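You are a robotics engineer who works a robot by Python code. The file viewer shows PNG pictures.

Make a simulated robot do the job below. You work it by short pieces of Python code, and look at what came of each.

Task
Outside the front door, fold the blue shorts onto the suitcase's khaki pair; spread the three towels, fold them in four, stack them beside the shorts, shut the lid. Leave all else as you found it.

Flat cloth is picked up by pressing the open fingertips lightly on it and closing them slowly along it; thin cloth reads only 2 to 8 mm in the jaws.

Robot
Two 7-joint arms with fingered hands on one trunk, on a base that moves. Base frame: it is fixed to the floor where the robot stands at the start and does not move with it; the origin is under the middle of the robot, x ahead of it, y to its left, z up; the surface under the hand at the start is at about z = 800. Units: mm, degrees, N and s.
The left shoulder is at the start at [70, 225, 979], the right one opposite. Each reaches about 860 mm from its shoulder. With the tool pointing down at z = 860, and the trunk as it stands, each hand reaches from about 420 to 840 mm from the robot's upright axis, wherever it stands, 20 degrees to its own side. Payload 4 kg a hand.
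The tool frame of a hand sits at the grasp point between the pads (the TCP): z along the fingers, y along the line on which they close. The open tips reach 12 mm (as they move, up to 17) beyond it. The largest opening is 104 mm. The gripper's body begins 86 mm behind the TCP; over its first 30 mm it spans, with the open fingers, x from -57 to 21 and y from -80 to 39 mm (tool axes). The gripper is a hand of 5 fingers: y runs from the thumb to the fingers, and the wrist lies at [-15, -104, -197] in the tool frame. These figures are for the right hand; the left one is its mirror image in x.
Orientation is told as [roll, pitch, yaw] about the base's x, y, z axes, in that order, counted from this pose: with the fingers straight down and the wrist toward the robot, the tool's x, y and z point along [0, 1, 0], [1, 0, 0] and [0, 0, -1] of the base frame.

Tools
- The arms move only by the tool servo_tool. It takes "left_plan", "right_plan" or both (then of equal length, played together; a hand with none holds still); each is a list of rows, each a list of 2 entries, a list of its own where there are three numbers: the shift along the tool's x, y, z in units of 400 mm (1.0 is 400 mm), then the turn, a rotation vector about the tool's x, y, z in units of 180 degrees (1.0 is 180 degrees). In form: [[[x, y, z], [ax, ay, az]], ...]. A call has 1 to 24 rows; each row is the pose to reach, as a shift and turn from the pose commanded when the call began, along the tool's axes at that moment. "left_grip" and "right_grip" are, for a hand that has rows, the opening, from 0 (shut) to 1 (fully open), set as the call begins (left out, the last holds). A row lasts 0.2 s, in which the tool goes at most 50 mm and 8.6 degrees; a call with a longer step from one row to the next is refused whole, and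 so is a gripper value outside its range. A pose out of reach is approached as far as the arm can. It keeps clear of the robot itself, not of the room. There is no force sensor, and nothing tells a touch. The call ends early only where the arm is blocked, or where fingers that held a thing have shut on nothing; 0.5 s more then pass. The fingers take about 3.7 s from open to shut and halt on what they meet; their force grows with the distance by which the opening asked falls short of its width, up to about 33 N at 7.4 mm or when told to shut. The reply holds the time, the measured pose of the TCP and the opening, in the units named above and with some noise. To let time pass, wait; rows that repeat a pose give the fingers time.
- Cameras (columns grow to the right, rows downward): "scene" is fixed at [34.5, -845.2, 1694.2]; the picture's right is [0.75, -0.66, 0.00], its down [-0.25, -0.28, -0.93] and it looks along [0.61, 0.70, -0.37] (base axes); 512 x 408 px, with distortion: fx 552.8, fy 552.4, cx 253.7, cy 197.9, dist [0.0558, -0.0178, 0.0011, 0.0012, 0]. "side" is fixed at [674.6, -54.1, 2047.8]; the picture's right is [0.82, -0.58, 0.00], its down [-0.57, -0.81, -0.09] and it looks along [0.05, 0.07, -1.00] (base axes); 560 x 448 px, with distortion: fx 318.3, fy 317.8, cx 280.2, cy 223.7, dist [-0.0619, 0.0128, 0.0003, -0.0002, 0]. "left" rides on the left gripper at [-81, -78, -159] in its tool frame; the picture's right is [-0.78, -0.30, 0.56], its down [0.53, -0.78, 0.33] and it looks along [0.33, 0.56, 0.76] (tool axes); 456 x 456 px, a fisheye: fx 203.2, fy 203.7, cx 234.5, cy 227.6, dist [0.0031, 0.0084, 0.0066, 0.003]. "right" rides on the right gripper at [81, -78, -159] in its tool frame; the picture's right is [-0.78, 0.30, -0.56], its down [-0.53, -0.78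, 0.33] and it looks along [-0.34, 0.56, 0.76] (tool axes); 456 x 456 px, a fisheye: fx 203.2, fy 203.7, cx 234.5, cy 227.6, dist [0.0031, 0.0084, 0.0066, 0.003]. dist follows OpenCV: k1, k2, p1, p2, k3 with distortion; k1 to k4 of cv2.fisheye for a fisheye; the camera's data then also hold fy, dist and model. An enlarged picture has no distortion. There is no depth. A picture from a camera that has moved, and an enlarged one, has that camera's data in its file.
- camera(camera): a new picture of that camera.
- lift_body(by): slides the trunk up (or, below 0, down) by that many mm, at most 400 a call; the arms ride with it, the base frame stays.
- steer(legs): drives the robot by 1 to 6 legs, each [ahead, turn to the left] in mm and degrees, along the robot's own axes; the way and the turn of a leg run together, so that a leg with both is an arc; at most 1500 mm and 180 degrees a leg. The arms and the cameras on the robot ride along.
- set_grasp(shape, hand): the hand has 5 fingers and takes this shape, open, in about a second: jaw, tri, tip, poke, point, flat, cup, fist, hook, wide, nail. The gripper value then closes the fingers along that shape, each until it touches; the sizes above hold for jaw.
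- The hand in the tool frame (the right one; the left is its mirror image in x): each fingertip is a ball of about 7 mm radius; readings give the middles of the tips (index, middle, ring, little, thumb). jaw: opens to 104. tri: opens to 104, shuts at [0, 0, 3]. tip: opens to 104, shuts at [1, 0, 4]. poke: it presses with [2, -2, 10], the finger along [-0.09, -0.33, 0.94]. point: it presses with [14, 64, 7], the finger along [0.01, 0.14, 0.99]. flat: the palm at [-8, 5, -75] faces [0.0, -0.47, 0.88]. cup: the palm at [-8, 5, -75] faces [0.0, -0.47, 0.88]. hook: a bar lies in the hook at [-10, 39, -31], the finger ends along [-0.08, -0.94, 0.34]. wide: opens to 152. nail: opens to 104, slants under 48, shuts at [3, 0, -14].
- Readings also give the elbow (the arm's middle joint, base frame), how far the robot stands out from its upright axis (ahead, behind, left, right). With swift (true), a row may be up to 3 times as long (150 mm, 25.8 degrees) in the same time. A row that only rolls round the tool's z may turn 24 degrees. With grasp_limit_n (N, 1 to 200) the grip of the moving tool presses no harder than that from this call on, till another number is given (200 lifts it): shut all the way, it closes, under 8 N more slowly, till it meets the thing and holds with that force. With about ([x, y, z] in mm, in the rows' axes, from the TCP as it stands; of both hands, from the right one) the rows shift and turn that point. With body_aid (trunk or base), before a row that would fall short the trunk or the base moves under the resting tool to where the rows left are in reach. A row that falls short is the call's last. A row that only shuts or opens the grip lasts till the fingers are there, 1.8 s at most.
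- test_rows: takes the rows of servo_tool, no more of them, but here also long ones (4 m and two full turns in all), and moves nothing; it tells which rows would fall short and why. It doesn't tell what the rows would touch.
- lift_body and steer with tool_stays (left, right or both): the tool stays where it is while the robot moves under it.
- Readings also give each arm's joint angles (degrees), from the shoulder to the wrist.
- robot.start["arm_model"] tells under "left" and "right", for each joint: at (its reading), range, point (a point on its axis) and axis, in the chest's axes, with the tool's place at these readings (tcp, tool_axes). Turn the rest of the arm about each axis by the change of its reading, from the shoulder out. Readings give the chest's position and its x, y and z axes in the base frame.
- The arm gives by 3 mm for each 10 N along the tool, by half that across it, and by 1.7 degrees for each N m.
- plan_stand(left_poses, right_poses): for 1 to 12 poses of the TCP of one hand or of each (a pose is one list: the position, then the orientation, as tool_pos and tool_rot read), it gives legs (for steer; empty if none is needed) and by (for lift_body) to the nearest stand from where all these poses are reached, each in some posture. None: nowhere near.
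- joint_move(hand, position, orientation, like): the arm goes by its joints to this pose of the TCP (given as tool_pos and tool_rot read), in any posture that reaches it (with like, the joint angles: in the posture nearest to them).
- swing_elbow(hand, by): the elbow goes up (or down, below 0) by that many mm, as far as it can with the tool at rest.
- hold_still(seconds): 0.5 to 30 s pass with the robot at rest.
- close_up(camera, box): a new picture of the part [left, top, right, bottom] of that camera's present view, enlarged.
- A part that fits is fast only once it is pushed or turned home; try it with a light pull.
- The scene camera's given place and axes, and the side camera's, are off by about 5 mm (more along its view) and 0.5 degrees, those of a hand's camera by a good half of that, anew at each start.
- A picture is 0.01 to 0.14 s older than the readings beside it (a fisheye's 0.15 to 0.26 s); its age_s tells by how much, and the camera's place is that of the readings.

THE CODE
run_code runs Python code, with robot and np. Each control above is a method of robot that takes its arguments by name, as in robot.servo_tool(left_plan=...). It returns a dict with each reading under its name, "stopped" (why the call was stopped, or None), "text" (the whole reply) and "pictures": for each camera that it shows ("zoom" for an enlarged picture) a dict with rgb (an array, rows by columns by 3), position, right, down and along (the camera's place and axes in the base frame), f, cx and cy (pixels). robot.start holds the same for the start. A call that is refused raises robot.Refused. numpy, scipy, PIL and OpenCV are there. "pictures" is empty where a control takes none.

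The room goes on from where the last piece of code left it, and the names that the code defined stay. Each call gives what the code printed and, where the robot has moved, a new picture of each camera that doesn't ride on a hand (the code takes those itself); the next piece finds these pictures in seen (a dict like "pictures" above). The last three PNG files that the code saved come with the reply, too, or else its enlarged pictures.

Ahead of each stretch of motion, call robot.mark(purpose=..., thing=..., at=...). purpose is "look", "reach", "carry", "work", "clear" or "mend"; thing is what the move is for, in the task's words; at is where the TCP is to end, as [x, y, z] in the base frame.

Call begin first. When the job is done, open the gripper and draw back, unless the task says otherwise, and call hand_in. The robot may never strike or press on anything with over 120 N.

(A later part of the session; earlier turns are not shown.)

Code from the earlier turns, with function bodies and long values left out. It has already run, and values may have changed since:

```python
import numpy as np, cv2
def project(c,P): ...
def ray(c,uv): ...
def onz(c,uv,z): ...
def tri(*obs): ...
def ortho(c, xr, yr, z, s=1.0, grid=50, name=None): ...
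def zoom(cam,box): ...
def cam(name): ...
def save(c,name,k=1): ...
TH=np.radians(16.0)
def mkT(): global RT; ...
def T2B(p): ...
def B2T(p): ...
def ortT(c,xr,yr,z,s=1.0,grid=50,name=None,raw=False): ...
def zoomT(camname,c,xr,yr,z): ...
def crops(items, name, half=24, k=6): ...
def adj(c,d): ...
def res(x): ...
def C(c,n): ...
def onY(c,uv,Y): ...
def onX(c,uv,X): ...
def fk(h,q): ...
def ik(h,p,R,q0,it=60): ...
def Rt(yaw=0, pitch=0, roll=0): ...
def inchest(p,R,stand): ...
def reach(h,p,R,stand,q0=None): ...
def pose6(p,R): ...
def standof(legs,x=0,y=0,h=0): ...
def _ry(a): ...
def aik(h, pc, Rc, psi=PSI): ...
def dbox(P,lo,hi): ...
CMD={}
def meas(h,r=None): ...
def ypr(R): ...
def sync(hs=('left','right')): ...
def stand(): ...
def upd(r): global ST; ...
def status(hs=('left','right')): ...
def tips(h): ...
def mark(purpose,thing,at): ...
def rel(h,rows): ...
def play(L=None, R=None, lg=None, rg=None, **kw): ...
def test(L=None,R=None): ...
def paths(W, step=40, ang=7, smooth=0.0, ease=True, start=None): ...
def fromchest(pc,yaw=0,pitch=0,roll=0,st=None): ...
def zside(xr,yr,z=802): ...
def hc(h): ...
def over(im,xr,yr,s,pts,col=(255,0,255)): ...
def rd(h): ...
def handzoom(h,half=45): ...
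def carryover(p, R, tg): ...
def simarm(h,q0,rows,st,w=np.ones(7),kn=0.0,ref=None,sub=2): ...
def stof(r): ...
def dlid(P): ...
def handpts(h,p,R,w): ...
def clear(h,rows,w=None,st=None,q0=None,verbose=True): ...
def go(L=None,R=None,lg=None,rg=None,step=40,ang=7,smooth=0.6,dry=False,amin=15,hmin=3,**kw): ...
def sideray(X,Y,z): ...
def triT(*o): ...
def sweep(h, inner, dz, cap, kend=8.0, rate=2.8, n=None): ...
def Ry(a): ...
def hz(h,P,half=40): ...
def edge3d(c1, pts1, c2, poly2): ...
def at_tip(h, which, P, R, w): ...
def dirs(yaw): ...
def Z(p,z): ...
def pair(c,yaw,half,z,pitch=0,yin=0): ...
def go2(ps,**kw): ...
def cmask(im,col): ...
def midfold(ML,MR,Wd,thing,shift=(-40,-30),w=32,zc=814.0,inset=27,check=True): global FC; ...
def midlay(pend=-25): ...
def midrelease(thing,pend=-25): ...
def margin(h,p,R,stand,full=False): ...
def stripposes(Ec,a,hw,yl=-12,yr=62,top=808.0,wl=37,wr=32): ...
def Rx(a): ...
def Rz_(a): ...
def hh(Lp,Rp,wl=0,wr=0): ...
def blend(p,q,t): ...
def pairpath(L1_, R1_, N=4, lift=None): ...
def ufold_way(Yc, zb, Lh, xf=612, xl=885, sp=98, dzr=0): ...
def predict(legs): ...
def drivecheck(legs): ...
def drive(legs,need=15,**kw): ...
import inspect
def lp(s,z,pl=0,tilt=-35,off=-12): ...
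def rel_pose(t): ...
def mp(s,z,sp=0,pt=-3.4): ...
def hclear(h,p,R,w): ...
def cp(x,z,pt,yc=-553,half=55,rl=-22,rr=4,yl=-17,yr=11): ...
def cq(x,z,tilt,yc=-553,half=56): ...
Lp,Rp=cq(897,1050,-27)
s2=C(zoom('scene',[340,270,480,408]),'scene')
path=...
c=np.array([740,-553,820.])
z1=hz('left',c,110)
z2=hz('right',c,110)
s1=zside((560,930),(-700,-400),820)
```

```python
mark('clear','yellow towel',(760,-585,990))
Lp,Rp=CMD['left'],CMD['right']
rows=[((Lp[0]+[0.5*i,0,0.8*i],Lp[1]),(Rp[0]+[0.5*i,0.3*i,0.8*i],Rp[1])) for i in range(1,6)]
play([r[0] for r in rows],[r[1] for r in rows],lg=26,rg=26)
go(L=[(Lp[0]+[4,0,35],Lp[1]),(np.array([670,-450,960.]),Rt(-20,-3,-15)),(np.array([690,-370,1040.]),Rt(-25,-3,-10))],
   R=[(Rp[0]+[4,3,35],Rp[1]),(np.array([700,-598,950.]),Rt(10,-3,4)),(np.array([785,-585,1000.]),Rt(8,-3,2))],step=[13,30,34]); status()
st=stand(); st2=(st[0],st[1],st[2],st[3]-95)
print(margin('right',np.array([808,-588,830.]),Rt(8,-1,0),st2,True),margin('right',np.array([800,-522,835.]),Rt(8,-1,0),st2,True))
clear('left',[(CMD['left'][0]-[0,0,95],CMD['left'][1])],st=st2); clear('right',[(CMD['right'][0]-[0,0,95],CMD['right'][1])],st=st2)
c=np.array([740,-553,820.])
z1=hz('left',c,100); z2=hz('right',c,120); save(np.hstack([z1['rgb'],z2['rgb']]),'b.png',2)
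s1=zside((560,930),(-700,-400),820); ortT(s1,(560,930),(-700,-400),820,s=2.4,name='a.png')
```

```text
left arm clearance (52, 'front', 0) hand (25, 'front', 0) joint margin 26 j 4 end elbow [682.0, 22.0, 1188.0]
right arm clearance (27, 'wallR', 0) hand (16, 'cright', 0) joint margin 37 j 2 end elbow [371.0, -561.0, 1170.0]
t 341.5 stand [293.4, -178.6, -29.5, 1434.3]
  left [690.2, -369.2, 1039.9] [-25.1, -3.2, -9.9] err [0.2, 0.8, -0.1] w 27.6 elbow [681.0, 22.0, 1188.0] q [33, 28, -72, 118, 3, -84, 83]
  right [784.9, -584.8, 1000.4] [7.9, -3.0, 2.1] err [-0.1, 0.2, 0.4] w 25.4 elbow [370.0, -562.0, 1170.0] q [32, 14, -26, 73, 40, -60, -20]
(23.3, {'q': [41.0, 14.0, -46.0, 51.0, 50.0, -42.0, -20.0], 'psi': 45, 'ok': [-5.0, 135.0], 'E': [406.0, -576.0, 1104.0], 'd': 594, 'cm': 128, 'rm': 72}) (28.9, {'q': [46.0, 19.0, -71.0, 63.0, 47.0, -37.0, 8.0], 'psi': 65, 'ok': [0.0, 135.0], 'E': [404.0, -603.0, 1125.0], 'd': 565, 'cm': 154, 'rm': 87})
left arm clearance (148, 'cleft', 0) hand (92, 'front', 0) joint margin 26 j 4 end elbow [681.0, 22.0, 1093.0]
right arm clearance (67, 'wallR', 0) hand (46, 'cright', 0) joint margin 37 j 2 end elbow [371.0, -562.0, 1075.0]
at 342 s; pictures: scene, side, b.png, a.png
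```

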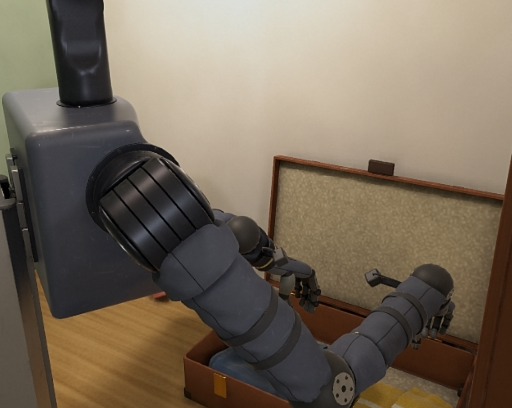

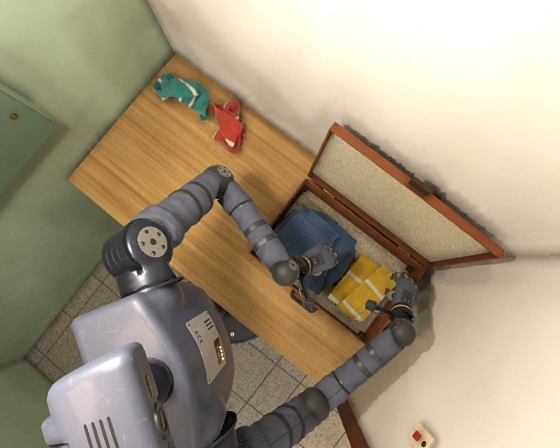

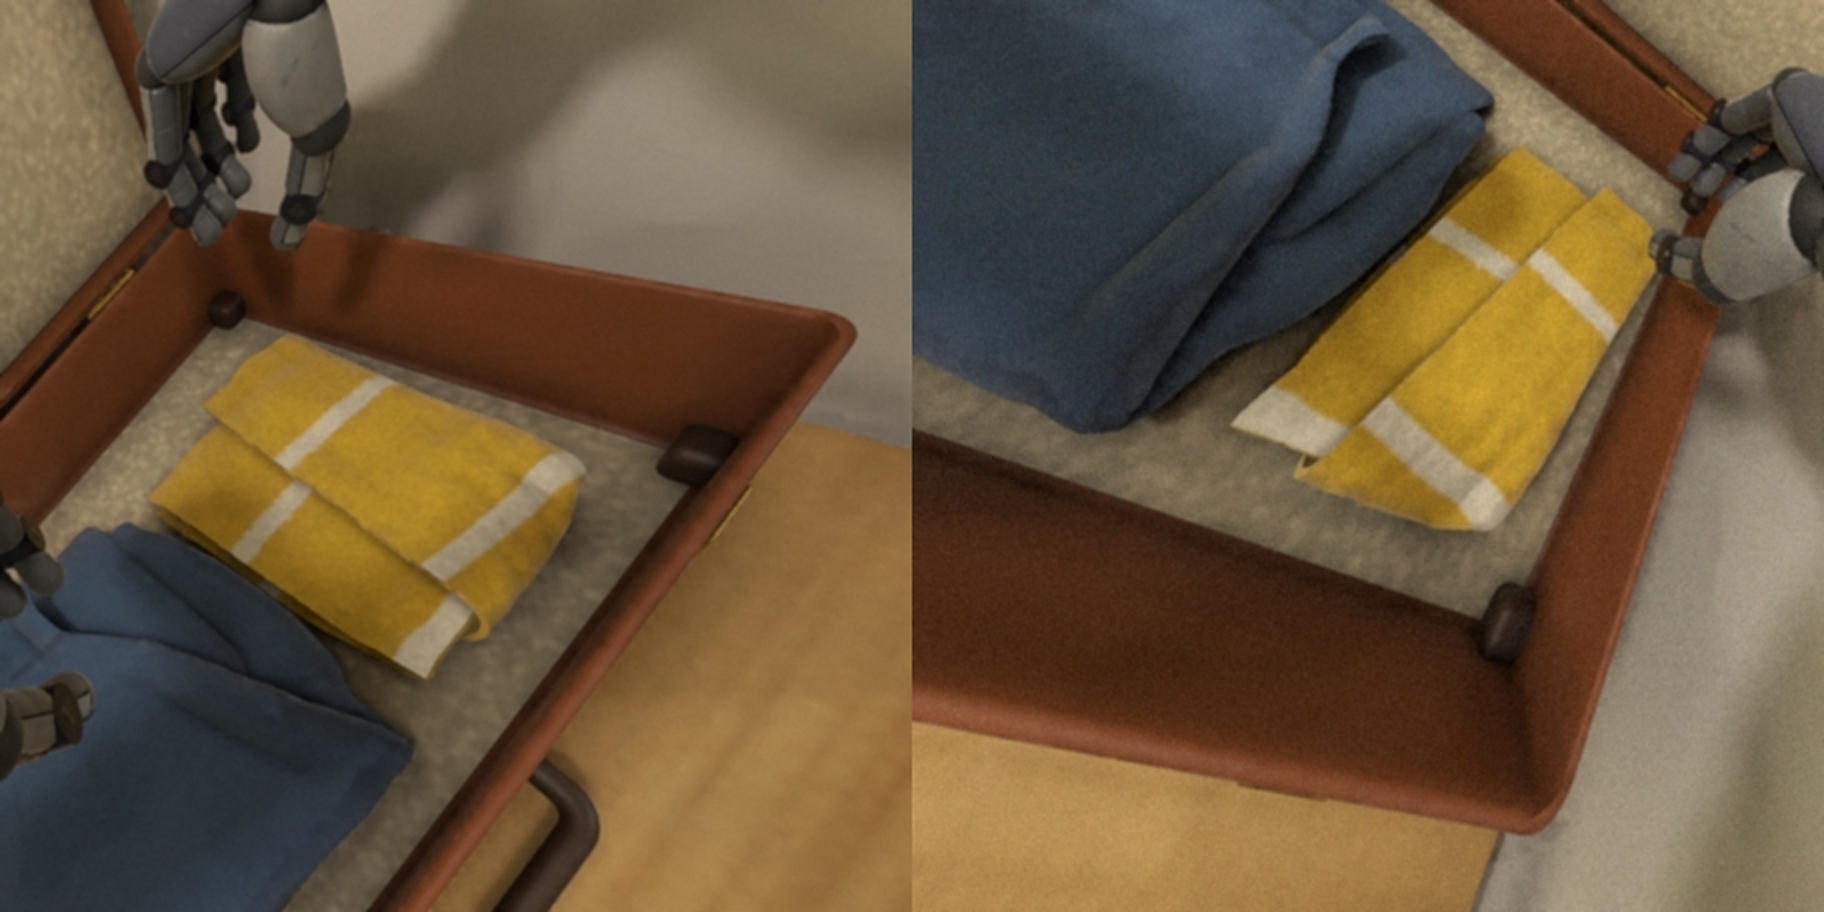

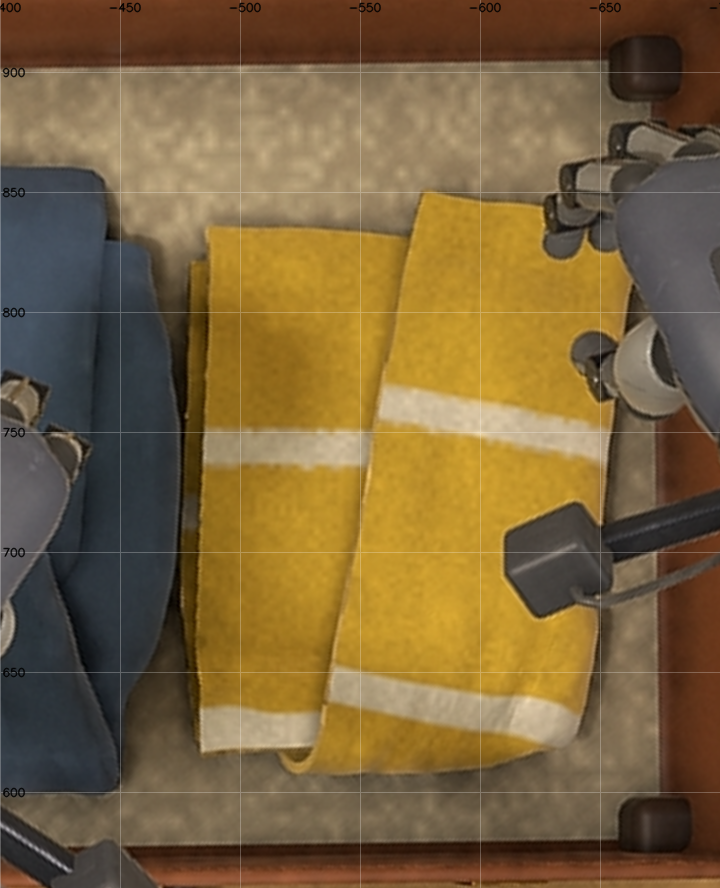

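```python
print(triT((z1,(102.5,202.5)),(z2,(346.5,95))), triT((z1,(139,230.5)),(z2,(308.5,130))), triT((z1,(75,249)),(z2,(304,74))))
PT=np.array([803,-588,0.]); RT=Rt(4,-1,0)
mark('mend','yellow towel',Z(PT,831))
upd(robot.lift_body(by=-95)); sync()
go(R=[(Z(PT,860),RT),(Z(PT,831),RT)],rg=34,step=[20,8]); print(rd('right'))
z1=hz('left',Z(PT,820),50); z2=hz('right',Z(PT,820),60); save(np.hstack([z1['rgb'],z2['rgb']]),'b.png',2)
```

```text
(array([ 845.2, -572.2,  826.4]), array([1.7, 1.7])) (array([ 754.7, -548.7,  846.7]), array([4.3, 4.3])) (array([ 833.7, -486. ,  816.1]), array([1.3, 1.3]))
right arm clearance (669, 'wallL', 30) hand (-42, 'table', 114) joint margin 0 j 1 end elbow [32.0, 172.0, -1440.0]
Traceback (most recent call last):
  File "code125", line 5, in <module>
    go(R=[(Z(PT,860),RT),(Z(PT,831),RT)],rg=34,step=[20,8]); print(rd('right'))
    ~~^^^^^^^^^^^^^^^^^^^^^^^^^^^^^^^^^^^^^^^^^^^^^^^^^^^^^
  File "code33", line 35, in go
    t=robot.test_rows(**A)['text']
      ~~~~~~~~~~~~~~~^^^^^
Refused: 3.8007258895088682 is not a number from -3.75 to 3.75
at 343 s; pictures: scene, side
```

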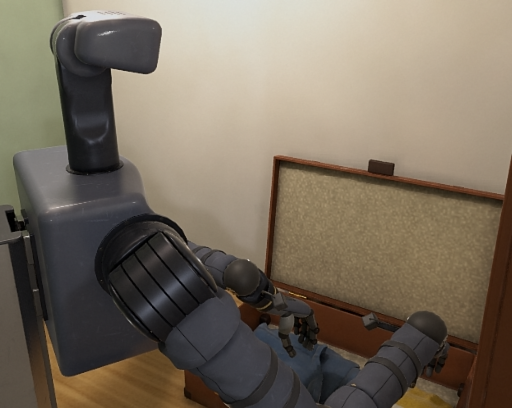

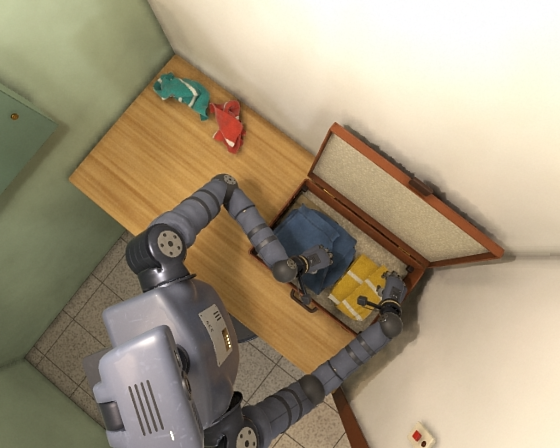

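```python
import dis
fs={k:v for k,v in globals().items() if inspect.isfunction(v) and v.__globals__ is globals()}
def names(co):
    s=set(i.argval for i in dis.get_instructions(co) if i.opname=='LOAD_GLOBAL')
    for c in co.co_consts:
        if inspect.iscode(c): s|=names(c)
    return s
used={}
for k,v in fs.items():
    for nme in names(v.__code__):
        if nme in globals() and not callable(globals()[nme]) and not inspect.ismodule(globals()[nme]): used.setdefault(nme,[]).append(k)
print(used)
```

```text
{'robot': ['zoom', 'cam', 'mark', 'play', 'test', 'go', 'drive'], 'TH': ['mkT'], 'RT': ['T2B', 'B2T', 'pose6', 'meas'], 'keys': ['res'], 'cams': ['res'], 'obs': ['res'], 'CAL': ['C'], 'AM': ['fk', 'ik'], 'R0T': ['Rt', 'pose6', 'meas', 'ypr'], 'QS': ['reach'], 'ST': ['stand', 'meas', 'upd', 'status', 'tips', 'go', 'rd', 'clear', 'sweep'], 'MX': ['aik'], 'RT0': ['aik'], 'MY': ['aik'], 'PSI': ['margin'], 'RG': ['margin', 'simarm', 'clear'], 'OBS': ['margin', 'clear', 'hclear'], 'CMD': ['sync', 'status', 'rel', 'play', 'paths', 'rd', 'sweep', 'midfold', 'pairpath', 'drivecheck'], 'LOG': ['upd'], 'sd': ['zside', 'sideray'], 'LIDA': ['dlid'], 'FC': ['midlay', 'midrelease'], 'e': ['lp', 'mp'], 'M': ['lp'], 'a': ['lp'], 'n': ['lp', 'rel_pose', 'mp'], 'pL': ['rel_pose'], 'RR': ['rel_pose'], 'pR': ['rel_pose'], 'RL': ['rel_pose'], 'PL': ['mp'], 'PR': ['mp']}
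at 343 s; pictures: none, as the robot has not moved
```

```python
print(TH)
RT=Rz_(16); print(B2T([757.5,-304.3,1050.7]),'should be 644.3,-501.3')
KEEP={k:(globals()[k].copy() if hasattr(globals()[k],'copy') else globals()[k]) for k in ('RT','R0T','MX','MY','RT0','PSI','RG')}
sync(); status()
```

```text
0.2792526803190927
[ 644.2792873  -501.30723111 1050.7       ] should be 644.3,-501.3
t 343.3 stand [293.3, -178.6, -29.5, 1339.1]
  left [689.8, -369.3, 945.8] [-24.9, -3.1, -10.1] err [0.0, 0.0, 0.0] w 27.6 elbow [682.0, 23.0, 1092.0] q [33, 29, -71, 119, 3, -84, 83]
  right [784.6, -585.5, 905.9] [7.9, -3.1, 2.0] err [0.0, 0.0, 0.0] w 25.4 elbow [370.0, -563.0, 1075.0] q [32, 14, -26, 73, 40, -60, -20]
at 343 s; pictures: none, as the robot has not moved
```

```python
Rtd=Rt(4,-1,0)
go(R=[(Z(PT,860),Rtd),(Z(PT,830),Rtd)],rg=34,step=[20,8]); print(rd('right'))
z1=hz('left',Z(PT,820),50); z2=hz('right',Z(PT,820),60); save(np.hstack([z1['rgb'],z2['rgb']]),'b.png',2)
```

```text
right arm clearance (69, 'wallR', 0) hand (32, 'cright', 7) joint margin 31 j 2 end elbow [399.0, -539.0, 1078.0]
r cmdz 830.0 err [0.3, 0.6, 0.6] rot [0.1, 0.1, -0.1] w 33.5 tipz [4.1, 4.0, 0.9, -11.8, 2.0] tipy [24.1, 23.8, -25.5]
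at 345 s; pictures: scene, side, b.png
```

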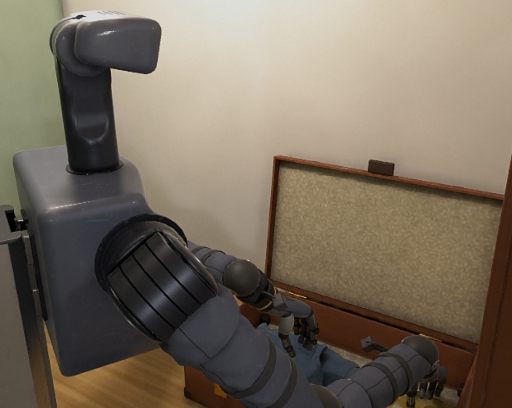

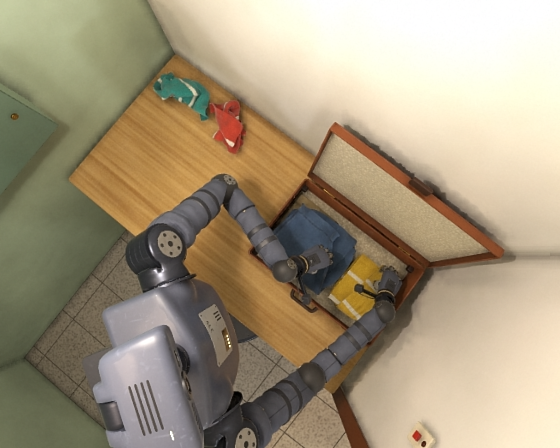

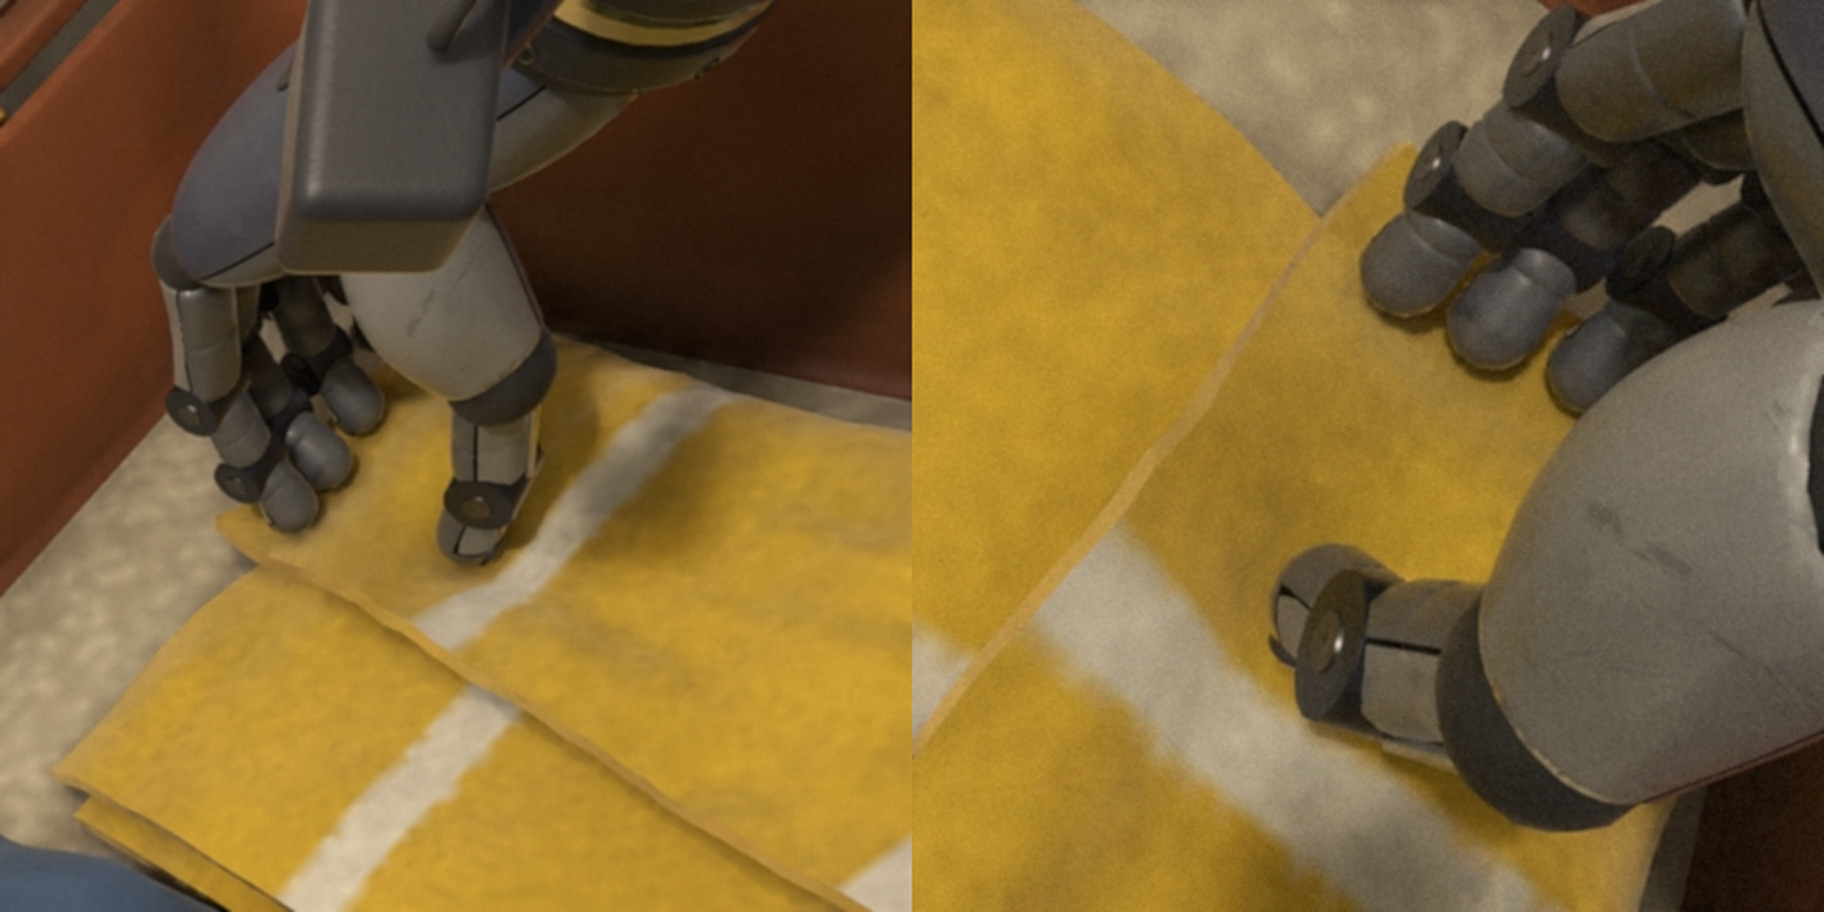

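```python
Rtd=Rt(4,1,0); n,e=dirs(4)
play(R=[(Z(PT,827.5),Rtd)]); print(rd('right'))
rows=[(Z(PT-min(16,2.8*i)*n,827.8),Rtd) for i in range(1,9)]
play(R=rows,rg=0); print(rd('right'))
P3=PT-16*n
go(R=[(Z(P3+[0,2,0],842),Rtd),(Z(P3+[-2,35,0],866),Rt(6,1,0)),(Z(P3+[-6,64,0],856),Rt(10,1,0))],step=[7,12,12]); print(rd('right'))
c=np.array([760,-553,820.])
z1=hz('left',c,90); z2=hz('right',c,120); save(np.hstack([z1['rgb'],z2['rgb']]),'b.png',2)
s1=zside((560,930),(-700,-400),820); ortT(s1,(560,930),(-700,-400),820,s=2.4,name='a.png')
```

```text
r cmdz 827.5 err [0.1, 0.5, 1.1] rot [0.1, -0.0, -0.1] w 34.4 tipz [4.1, 4.0, 0.9, -11.8, 2.0] tipy [24.1, 23.8, -25.5]
r cmdz 827.8 err [0.4, 0.9, 0.9] rot [0.1, -0.1, -0.2] w 2.2 tipz [3.5, 4.4, 0.3, -11.7, 2.6] tipy [7.6, 6.3, -9.4]
right arm clearance (79, 'wallR', 0) hand (32, 'cright', 0) joint margin 32 j 2 end elbow [375.0, -529.0, 1061.0]
r cmdz 856.0 err [0.1, 0.8, -0.3] rot [0.2, -0.1, 0.1] w 0.0 tipz [4.9, 6.4, -0.6, -12.0, 2.9] tipy [7.1, 3.7, -10.6]
at 351 s; pictures: scene, side, b.png, a.png
```

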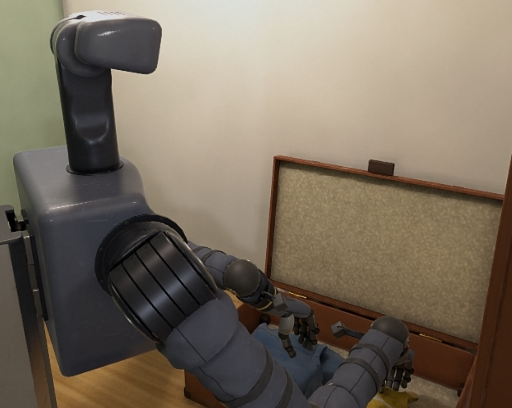

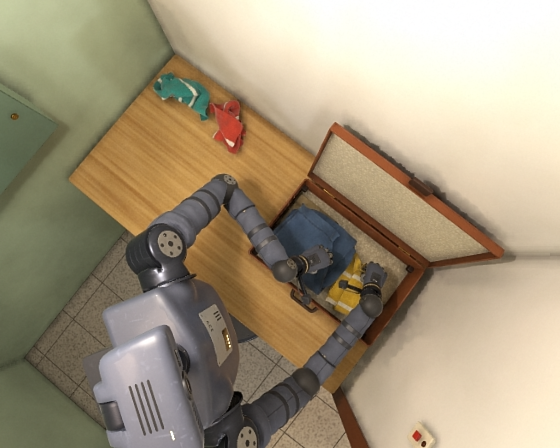

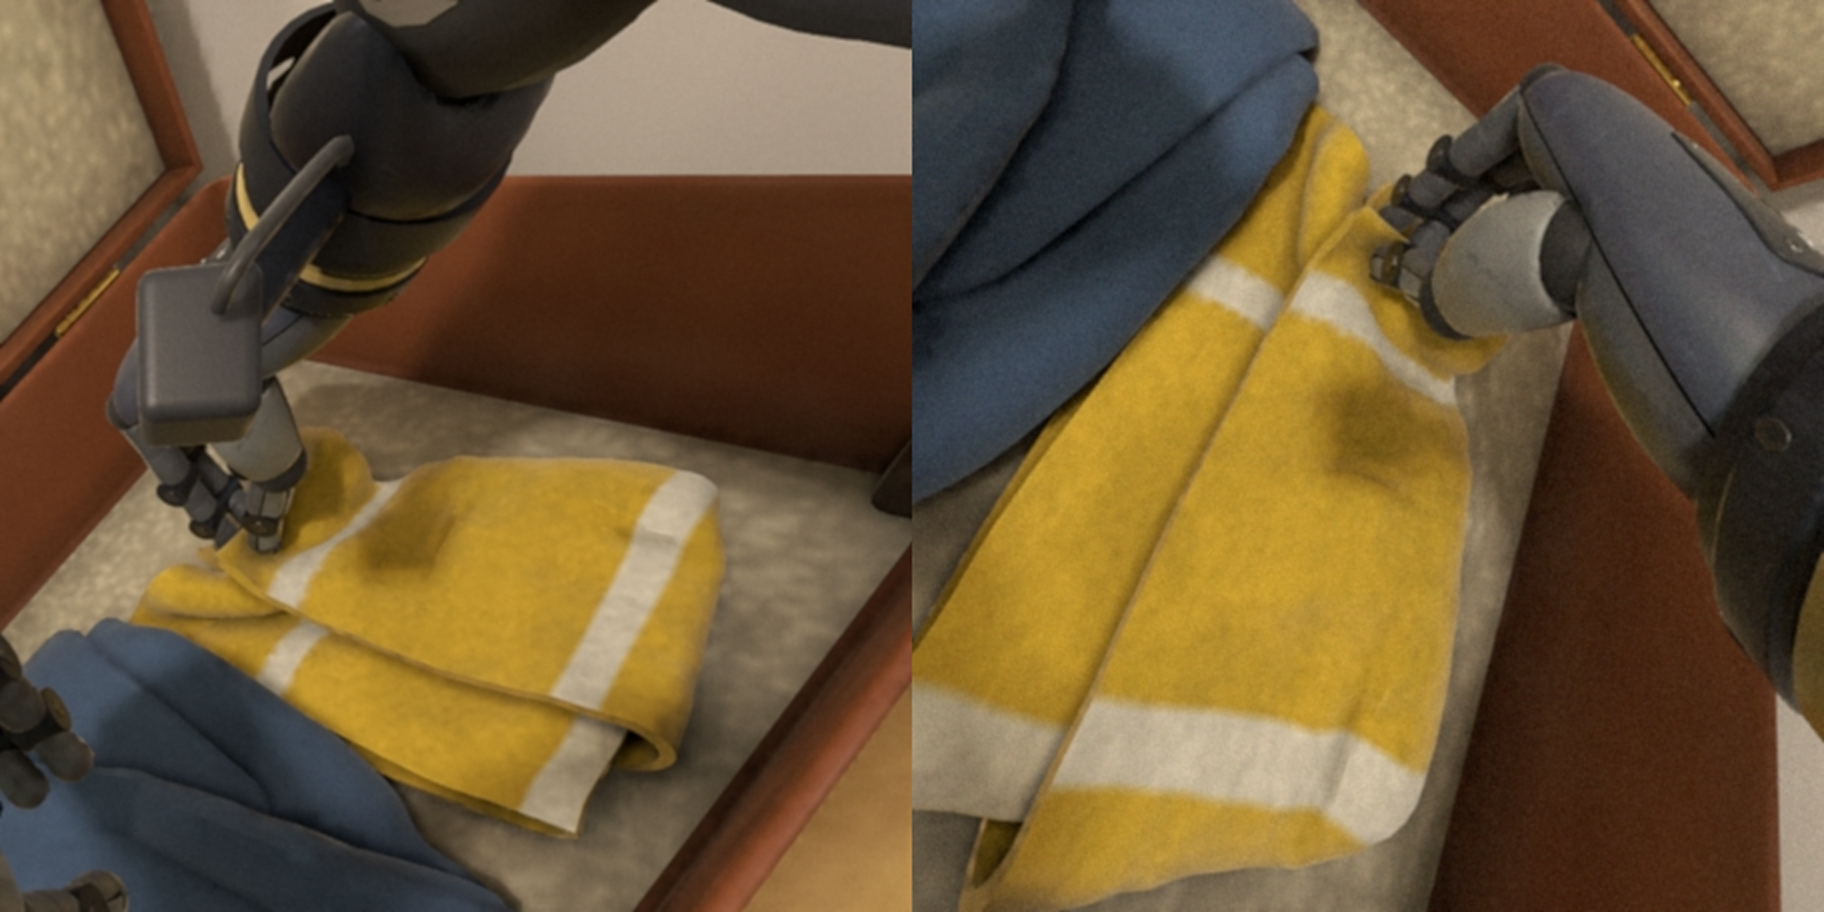

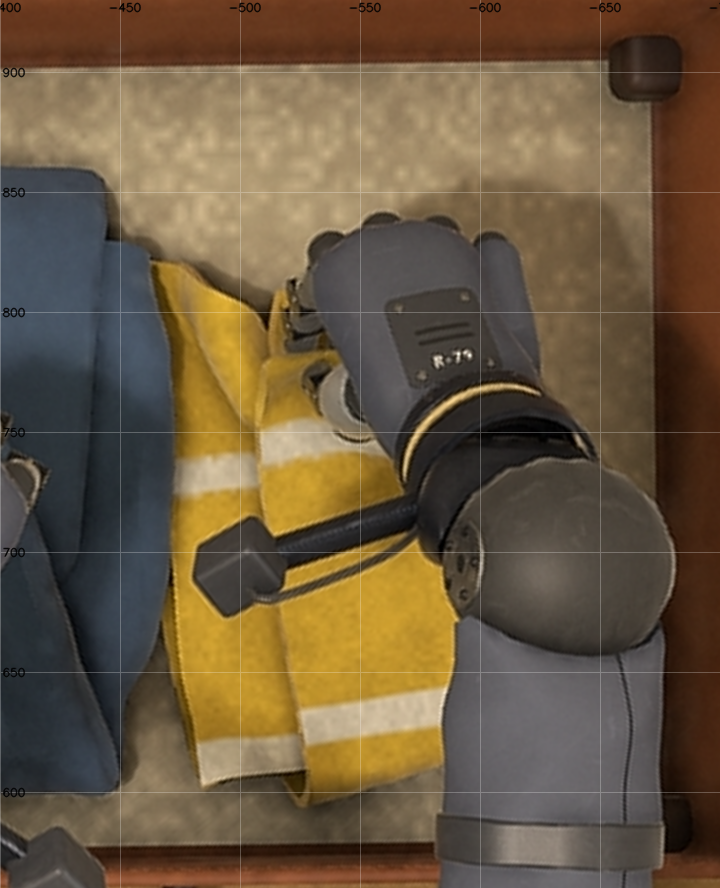

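```python
c=np.array([795,-510,830.])
z1=hz('left',c,40); z2=hz('right',c,50); save(np.hstack([z1['rgb'],z2['rgb']]),'b.png',2)
s1=zside((720,880),(-640,-440),820); save(s1,'a.png',2)
s2=C(zoom('scene',[340,330,440,408]),'scene'); save(s2,'c.png',2)
```

```text
at 351 s; pictures: b.png, a.png, c.png
```

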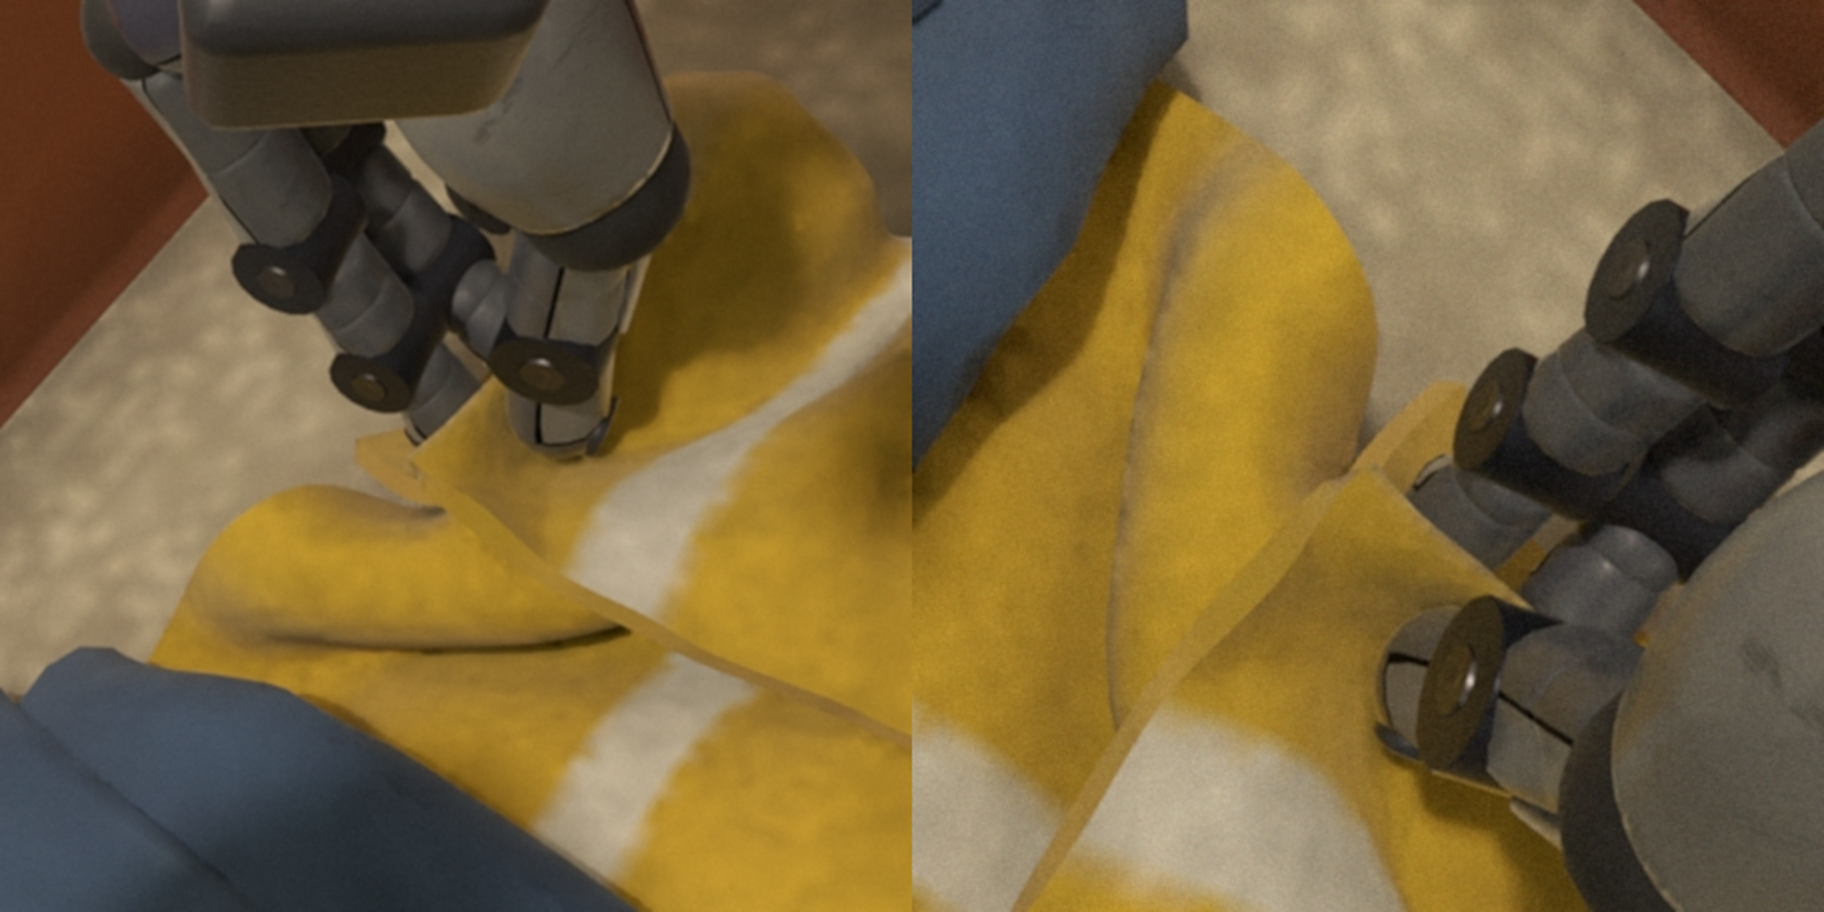

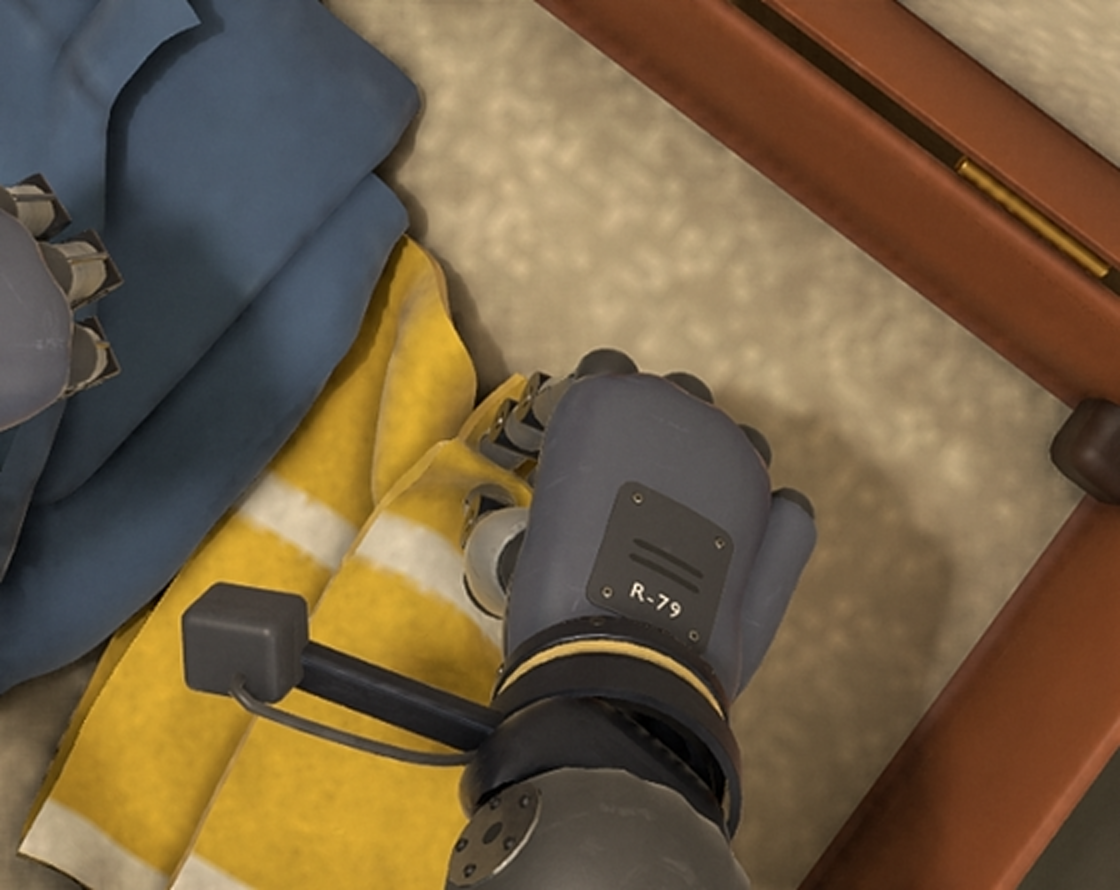

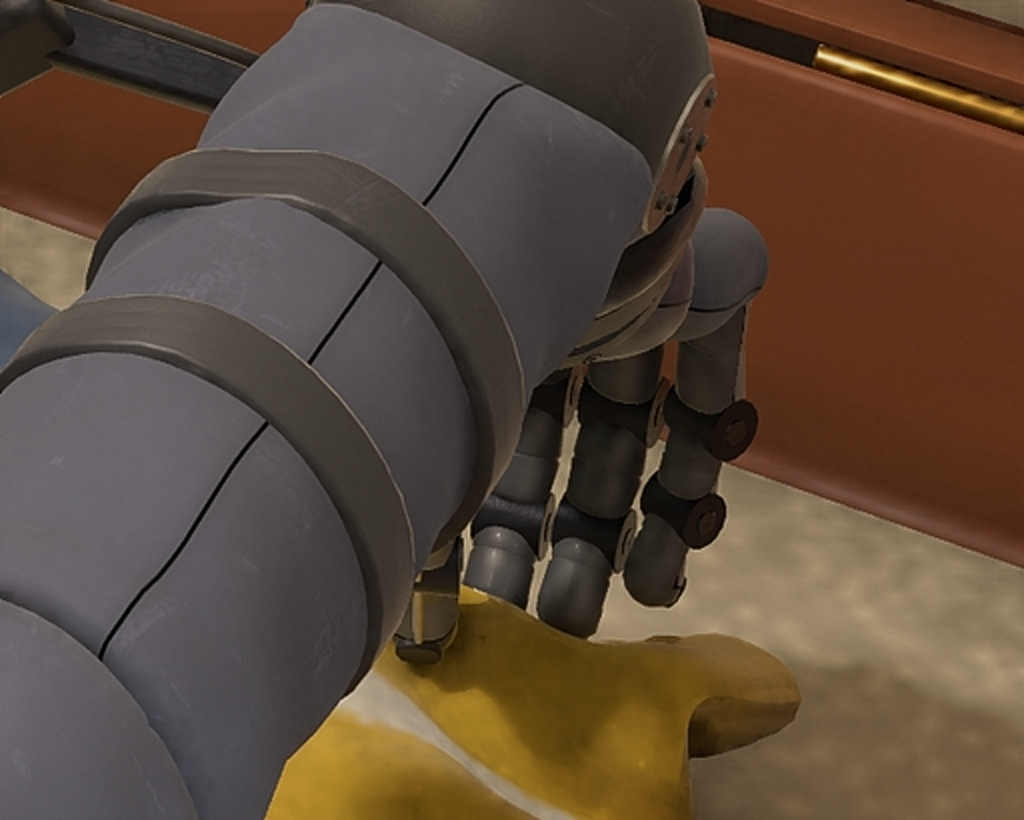

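```python
n,e=dirs(8); Rtd=Rt(8,1,0); P4=np.array([783,-522,0.])
go(R=[(Z(P4,833),Rtd)],step=8); print(rd('right'))
rows=[(Z(P4+min(19,2.9*i)*n,832.5-0.3*i),Rtd) for i in range(1,8)]
play(R=rows,rg=38); print(rd('right'))
c=np.array([780,-520,820.])
z1=hz('left',c,70); z2=hz('right',c,100); save(np.hstack([z1['rgb'],z2['rgb']]),'b.png',2)
s2=C(zoom('scene',[340,330,440,408]),'scene'); save(s2,'c.png',2)
```

```text
right arm clearance (79, 'front', 3) hand (56, 'table', 3) joint margin 32 j 2 end elbow [376.0, -531.0, 1062.0]
r cmdz 833.0 err [1.0, 0.5, 3.1] rot [-0.1, -0.1, -0.1] w 0.0 tipz [4.9, 6.4, -0.6, -12.0, 2.9] tipy [7.1, 3.7, -10.6]
r cmdz 830.4 err [-0.2, 0.3, -1.4] rot [0.1, -0.1, -0.2] w 43.4 tipz [4.4, 4.3, 0.3, -11.9, 2.7] tipy [26.0, 26.1, -33.9]
at 355 s; pictures: scene, side, b.png, c.png
```

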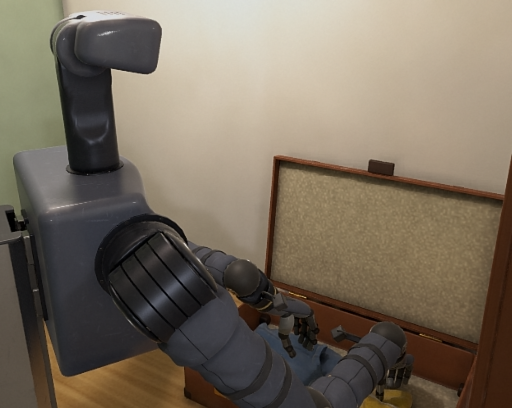

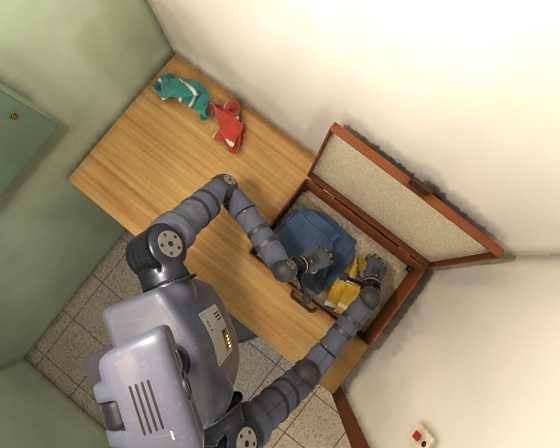

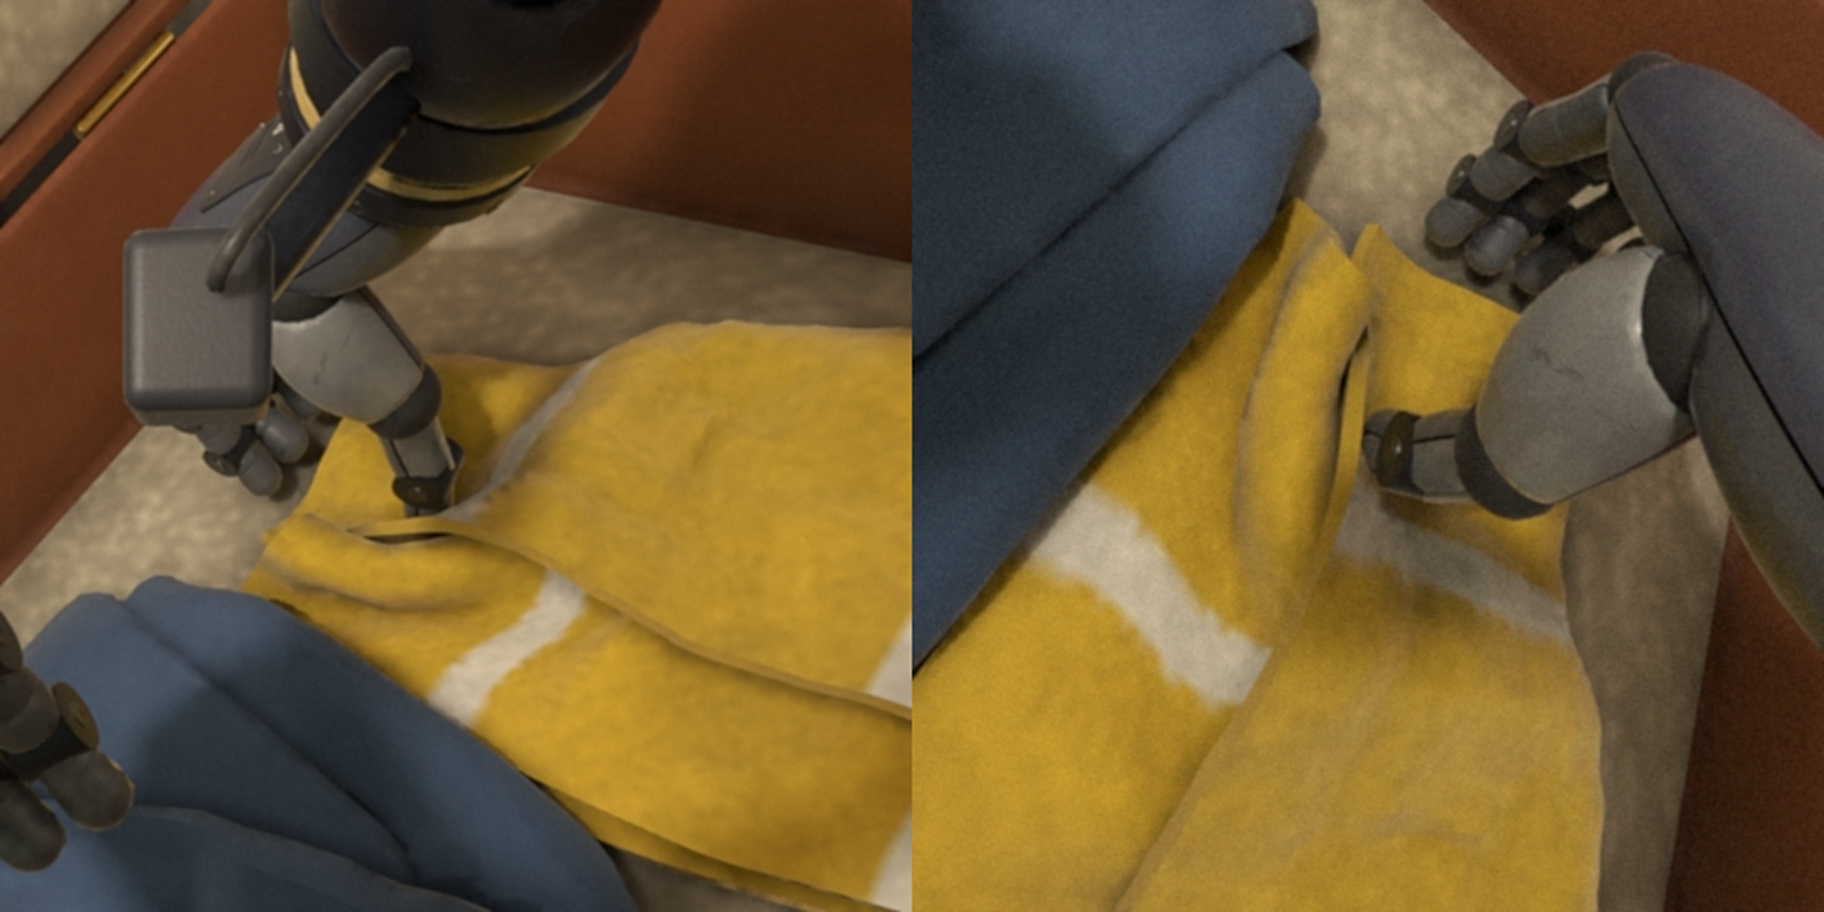

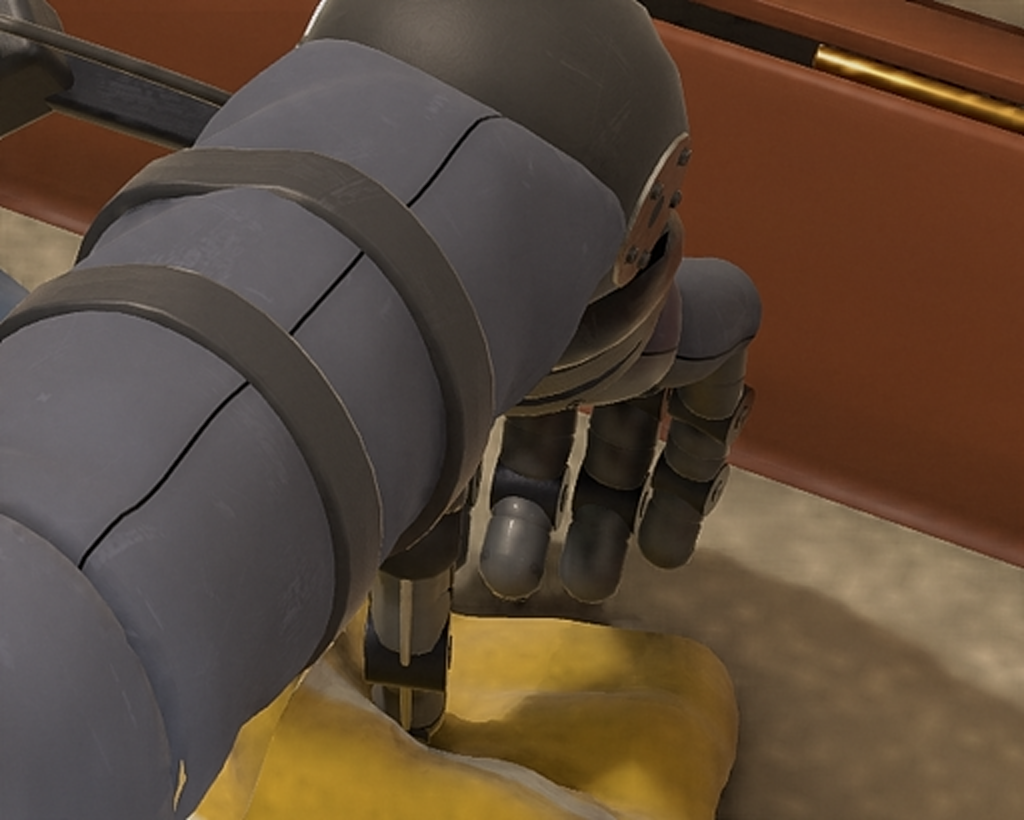

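```python
mark('clear','yellow towel',(815,-590,960))
p=CMD['right'][0]
go(R=[(p+[3,0,30],Rtd),(np.array([815,-590,960.]),Rt(8,-3,0))],step=[12,26])
c=np.array([720,-540,820.])
z1=hz('left',c,90); z2=hz('right',c,120); save(np.hstack([z1['rgb'],z2['rgb']]),'b.png',2)
s1=zside((560,930),(-700,-400),820); ortT(s1,(560,930),(-700,-400),820,s=2.4,name='a.png')
```

```text
right arm clearance (69, 'wallR', 8) hand (39, 'back', 3) joint margin 30 j 2 end elbow [400.0, -577.0, 1101.0]
at 358 s; pictures: scene, side, b.png, a.png
```

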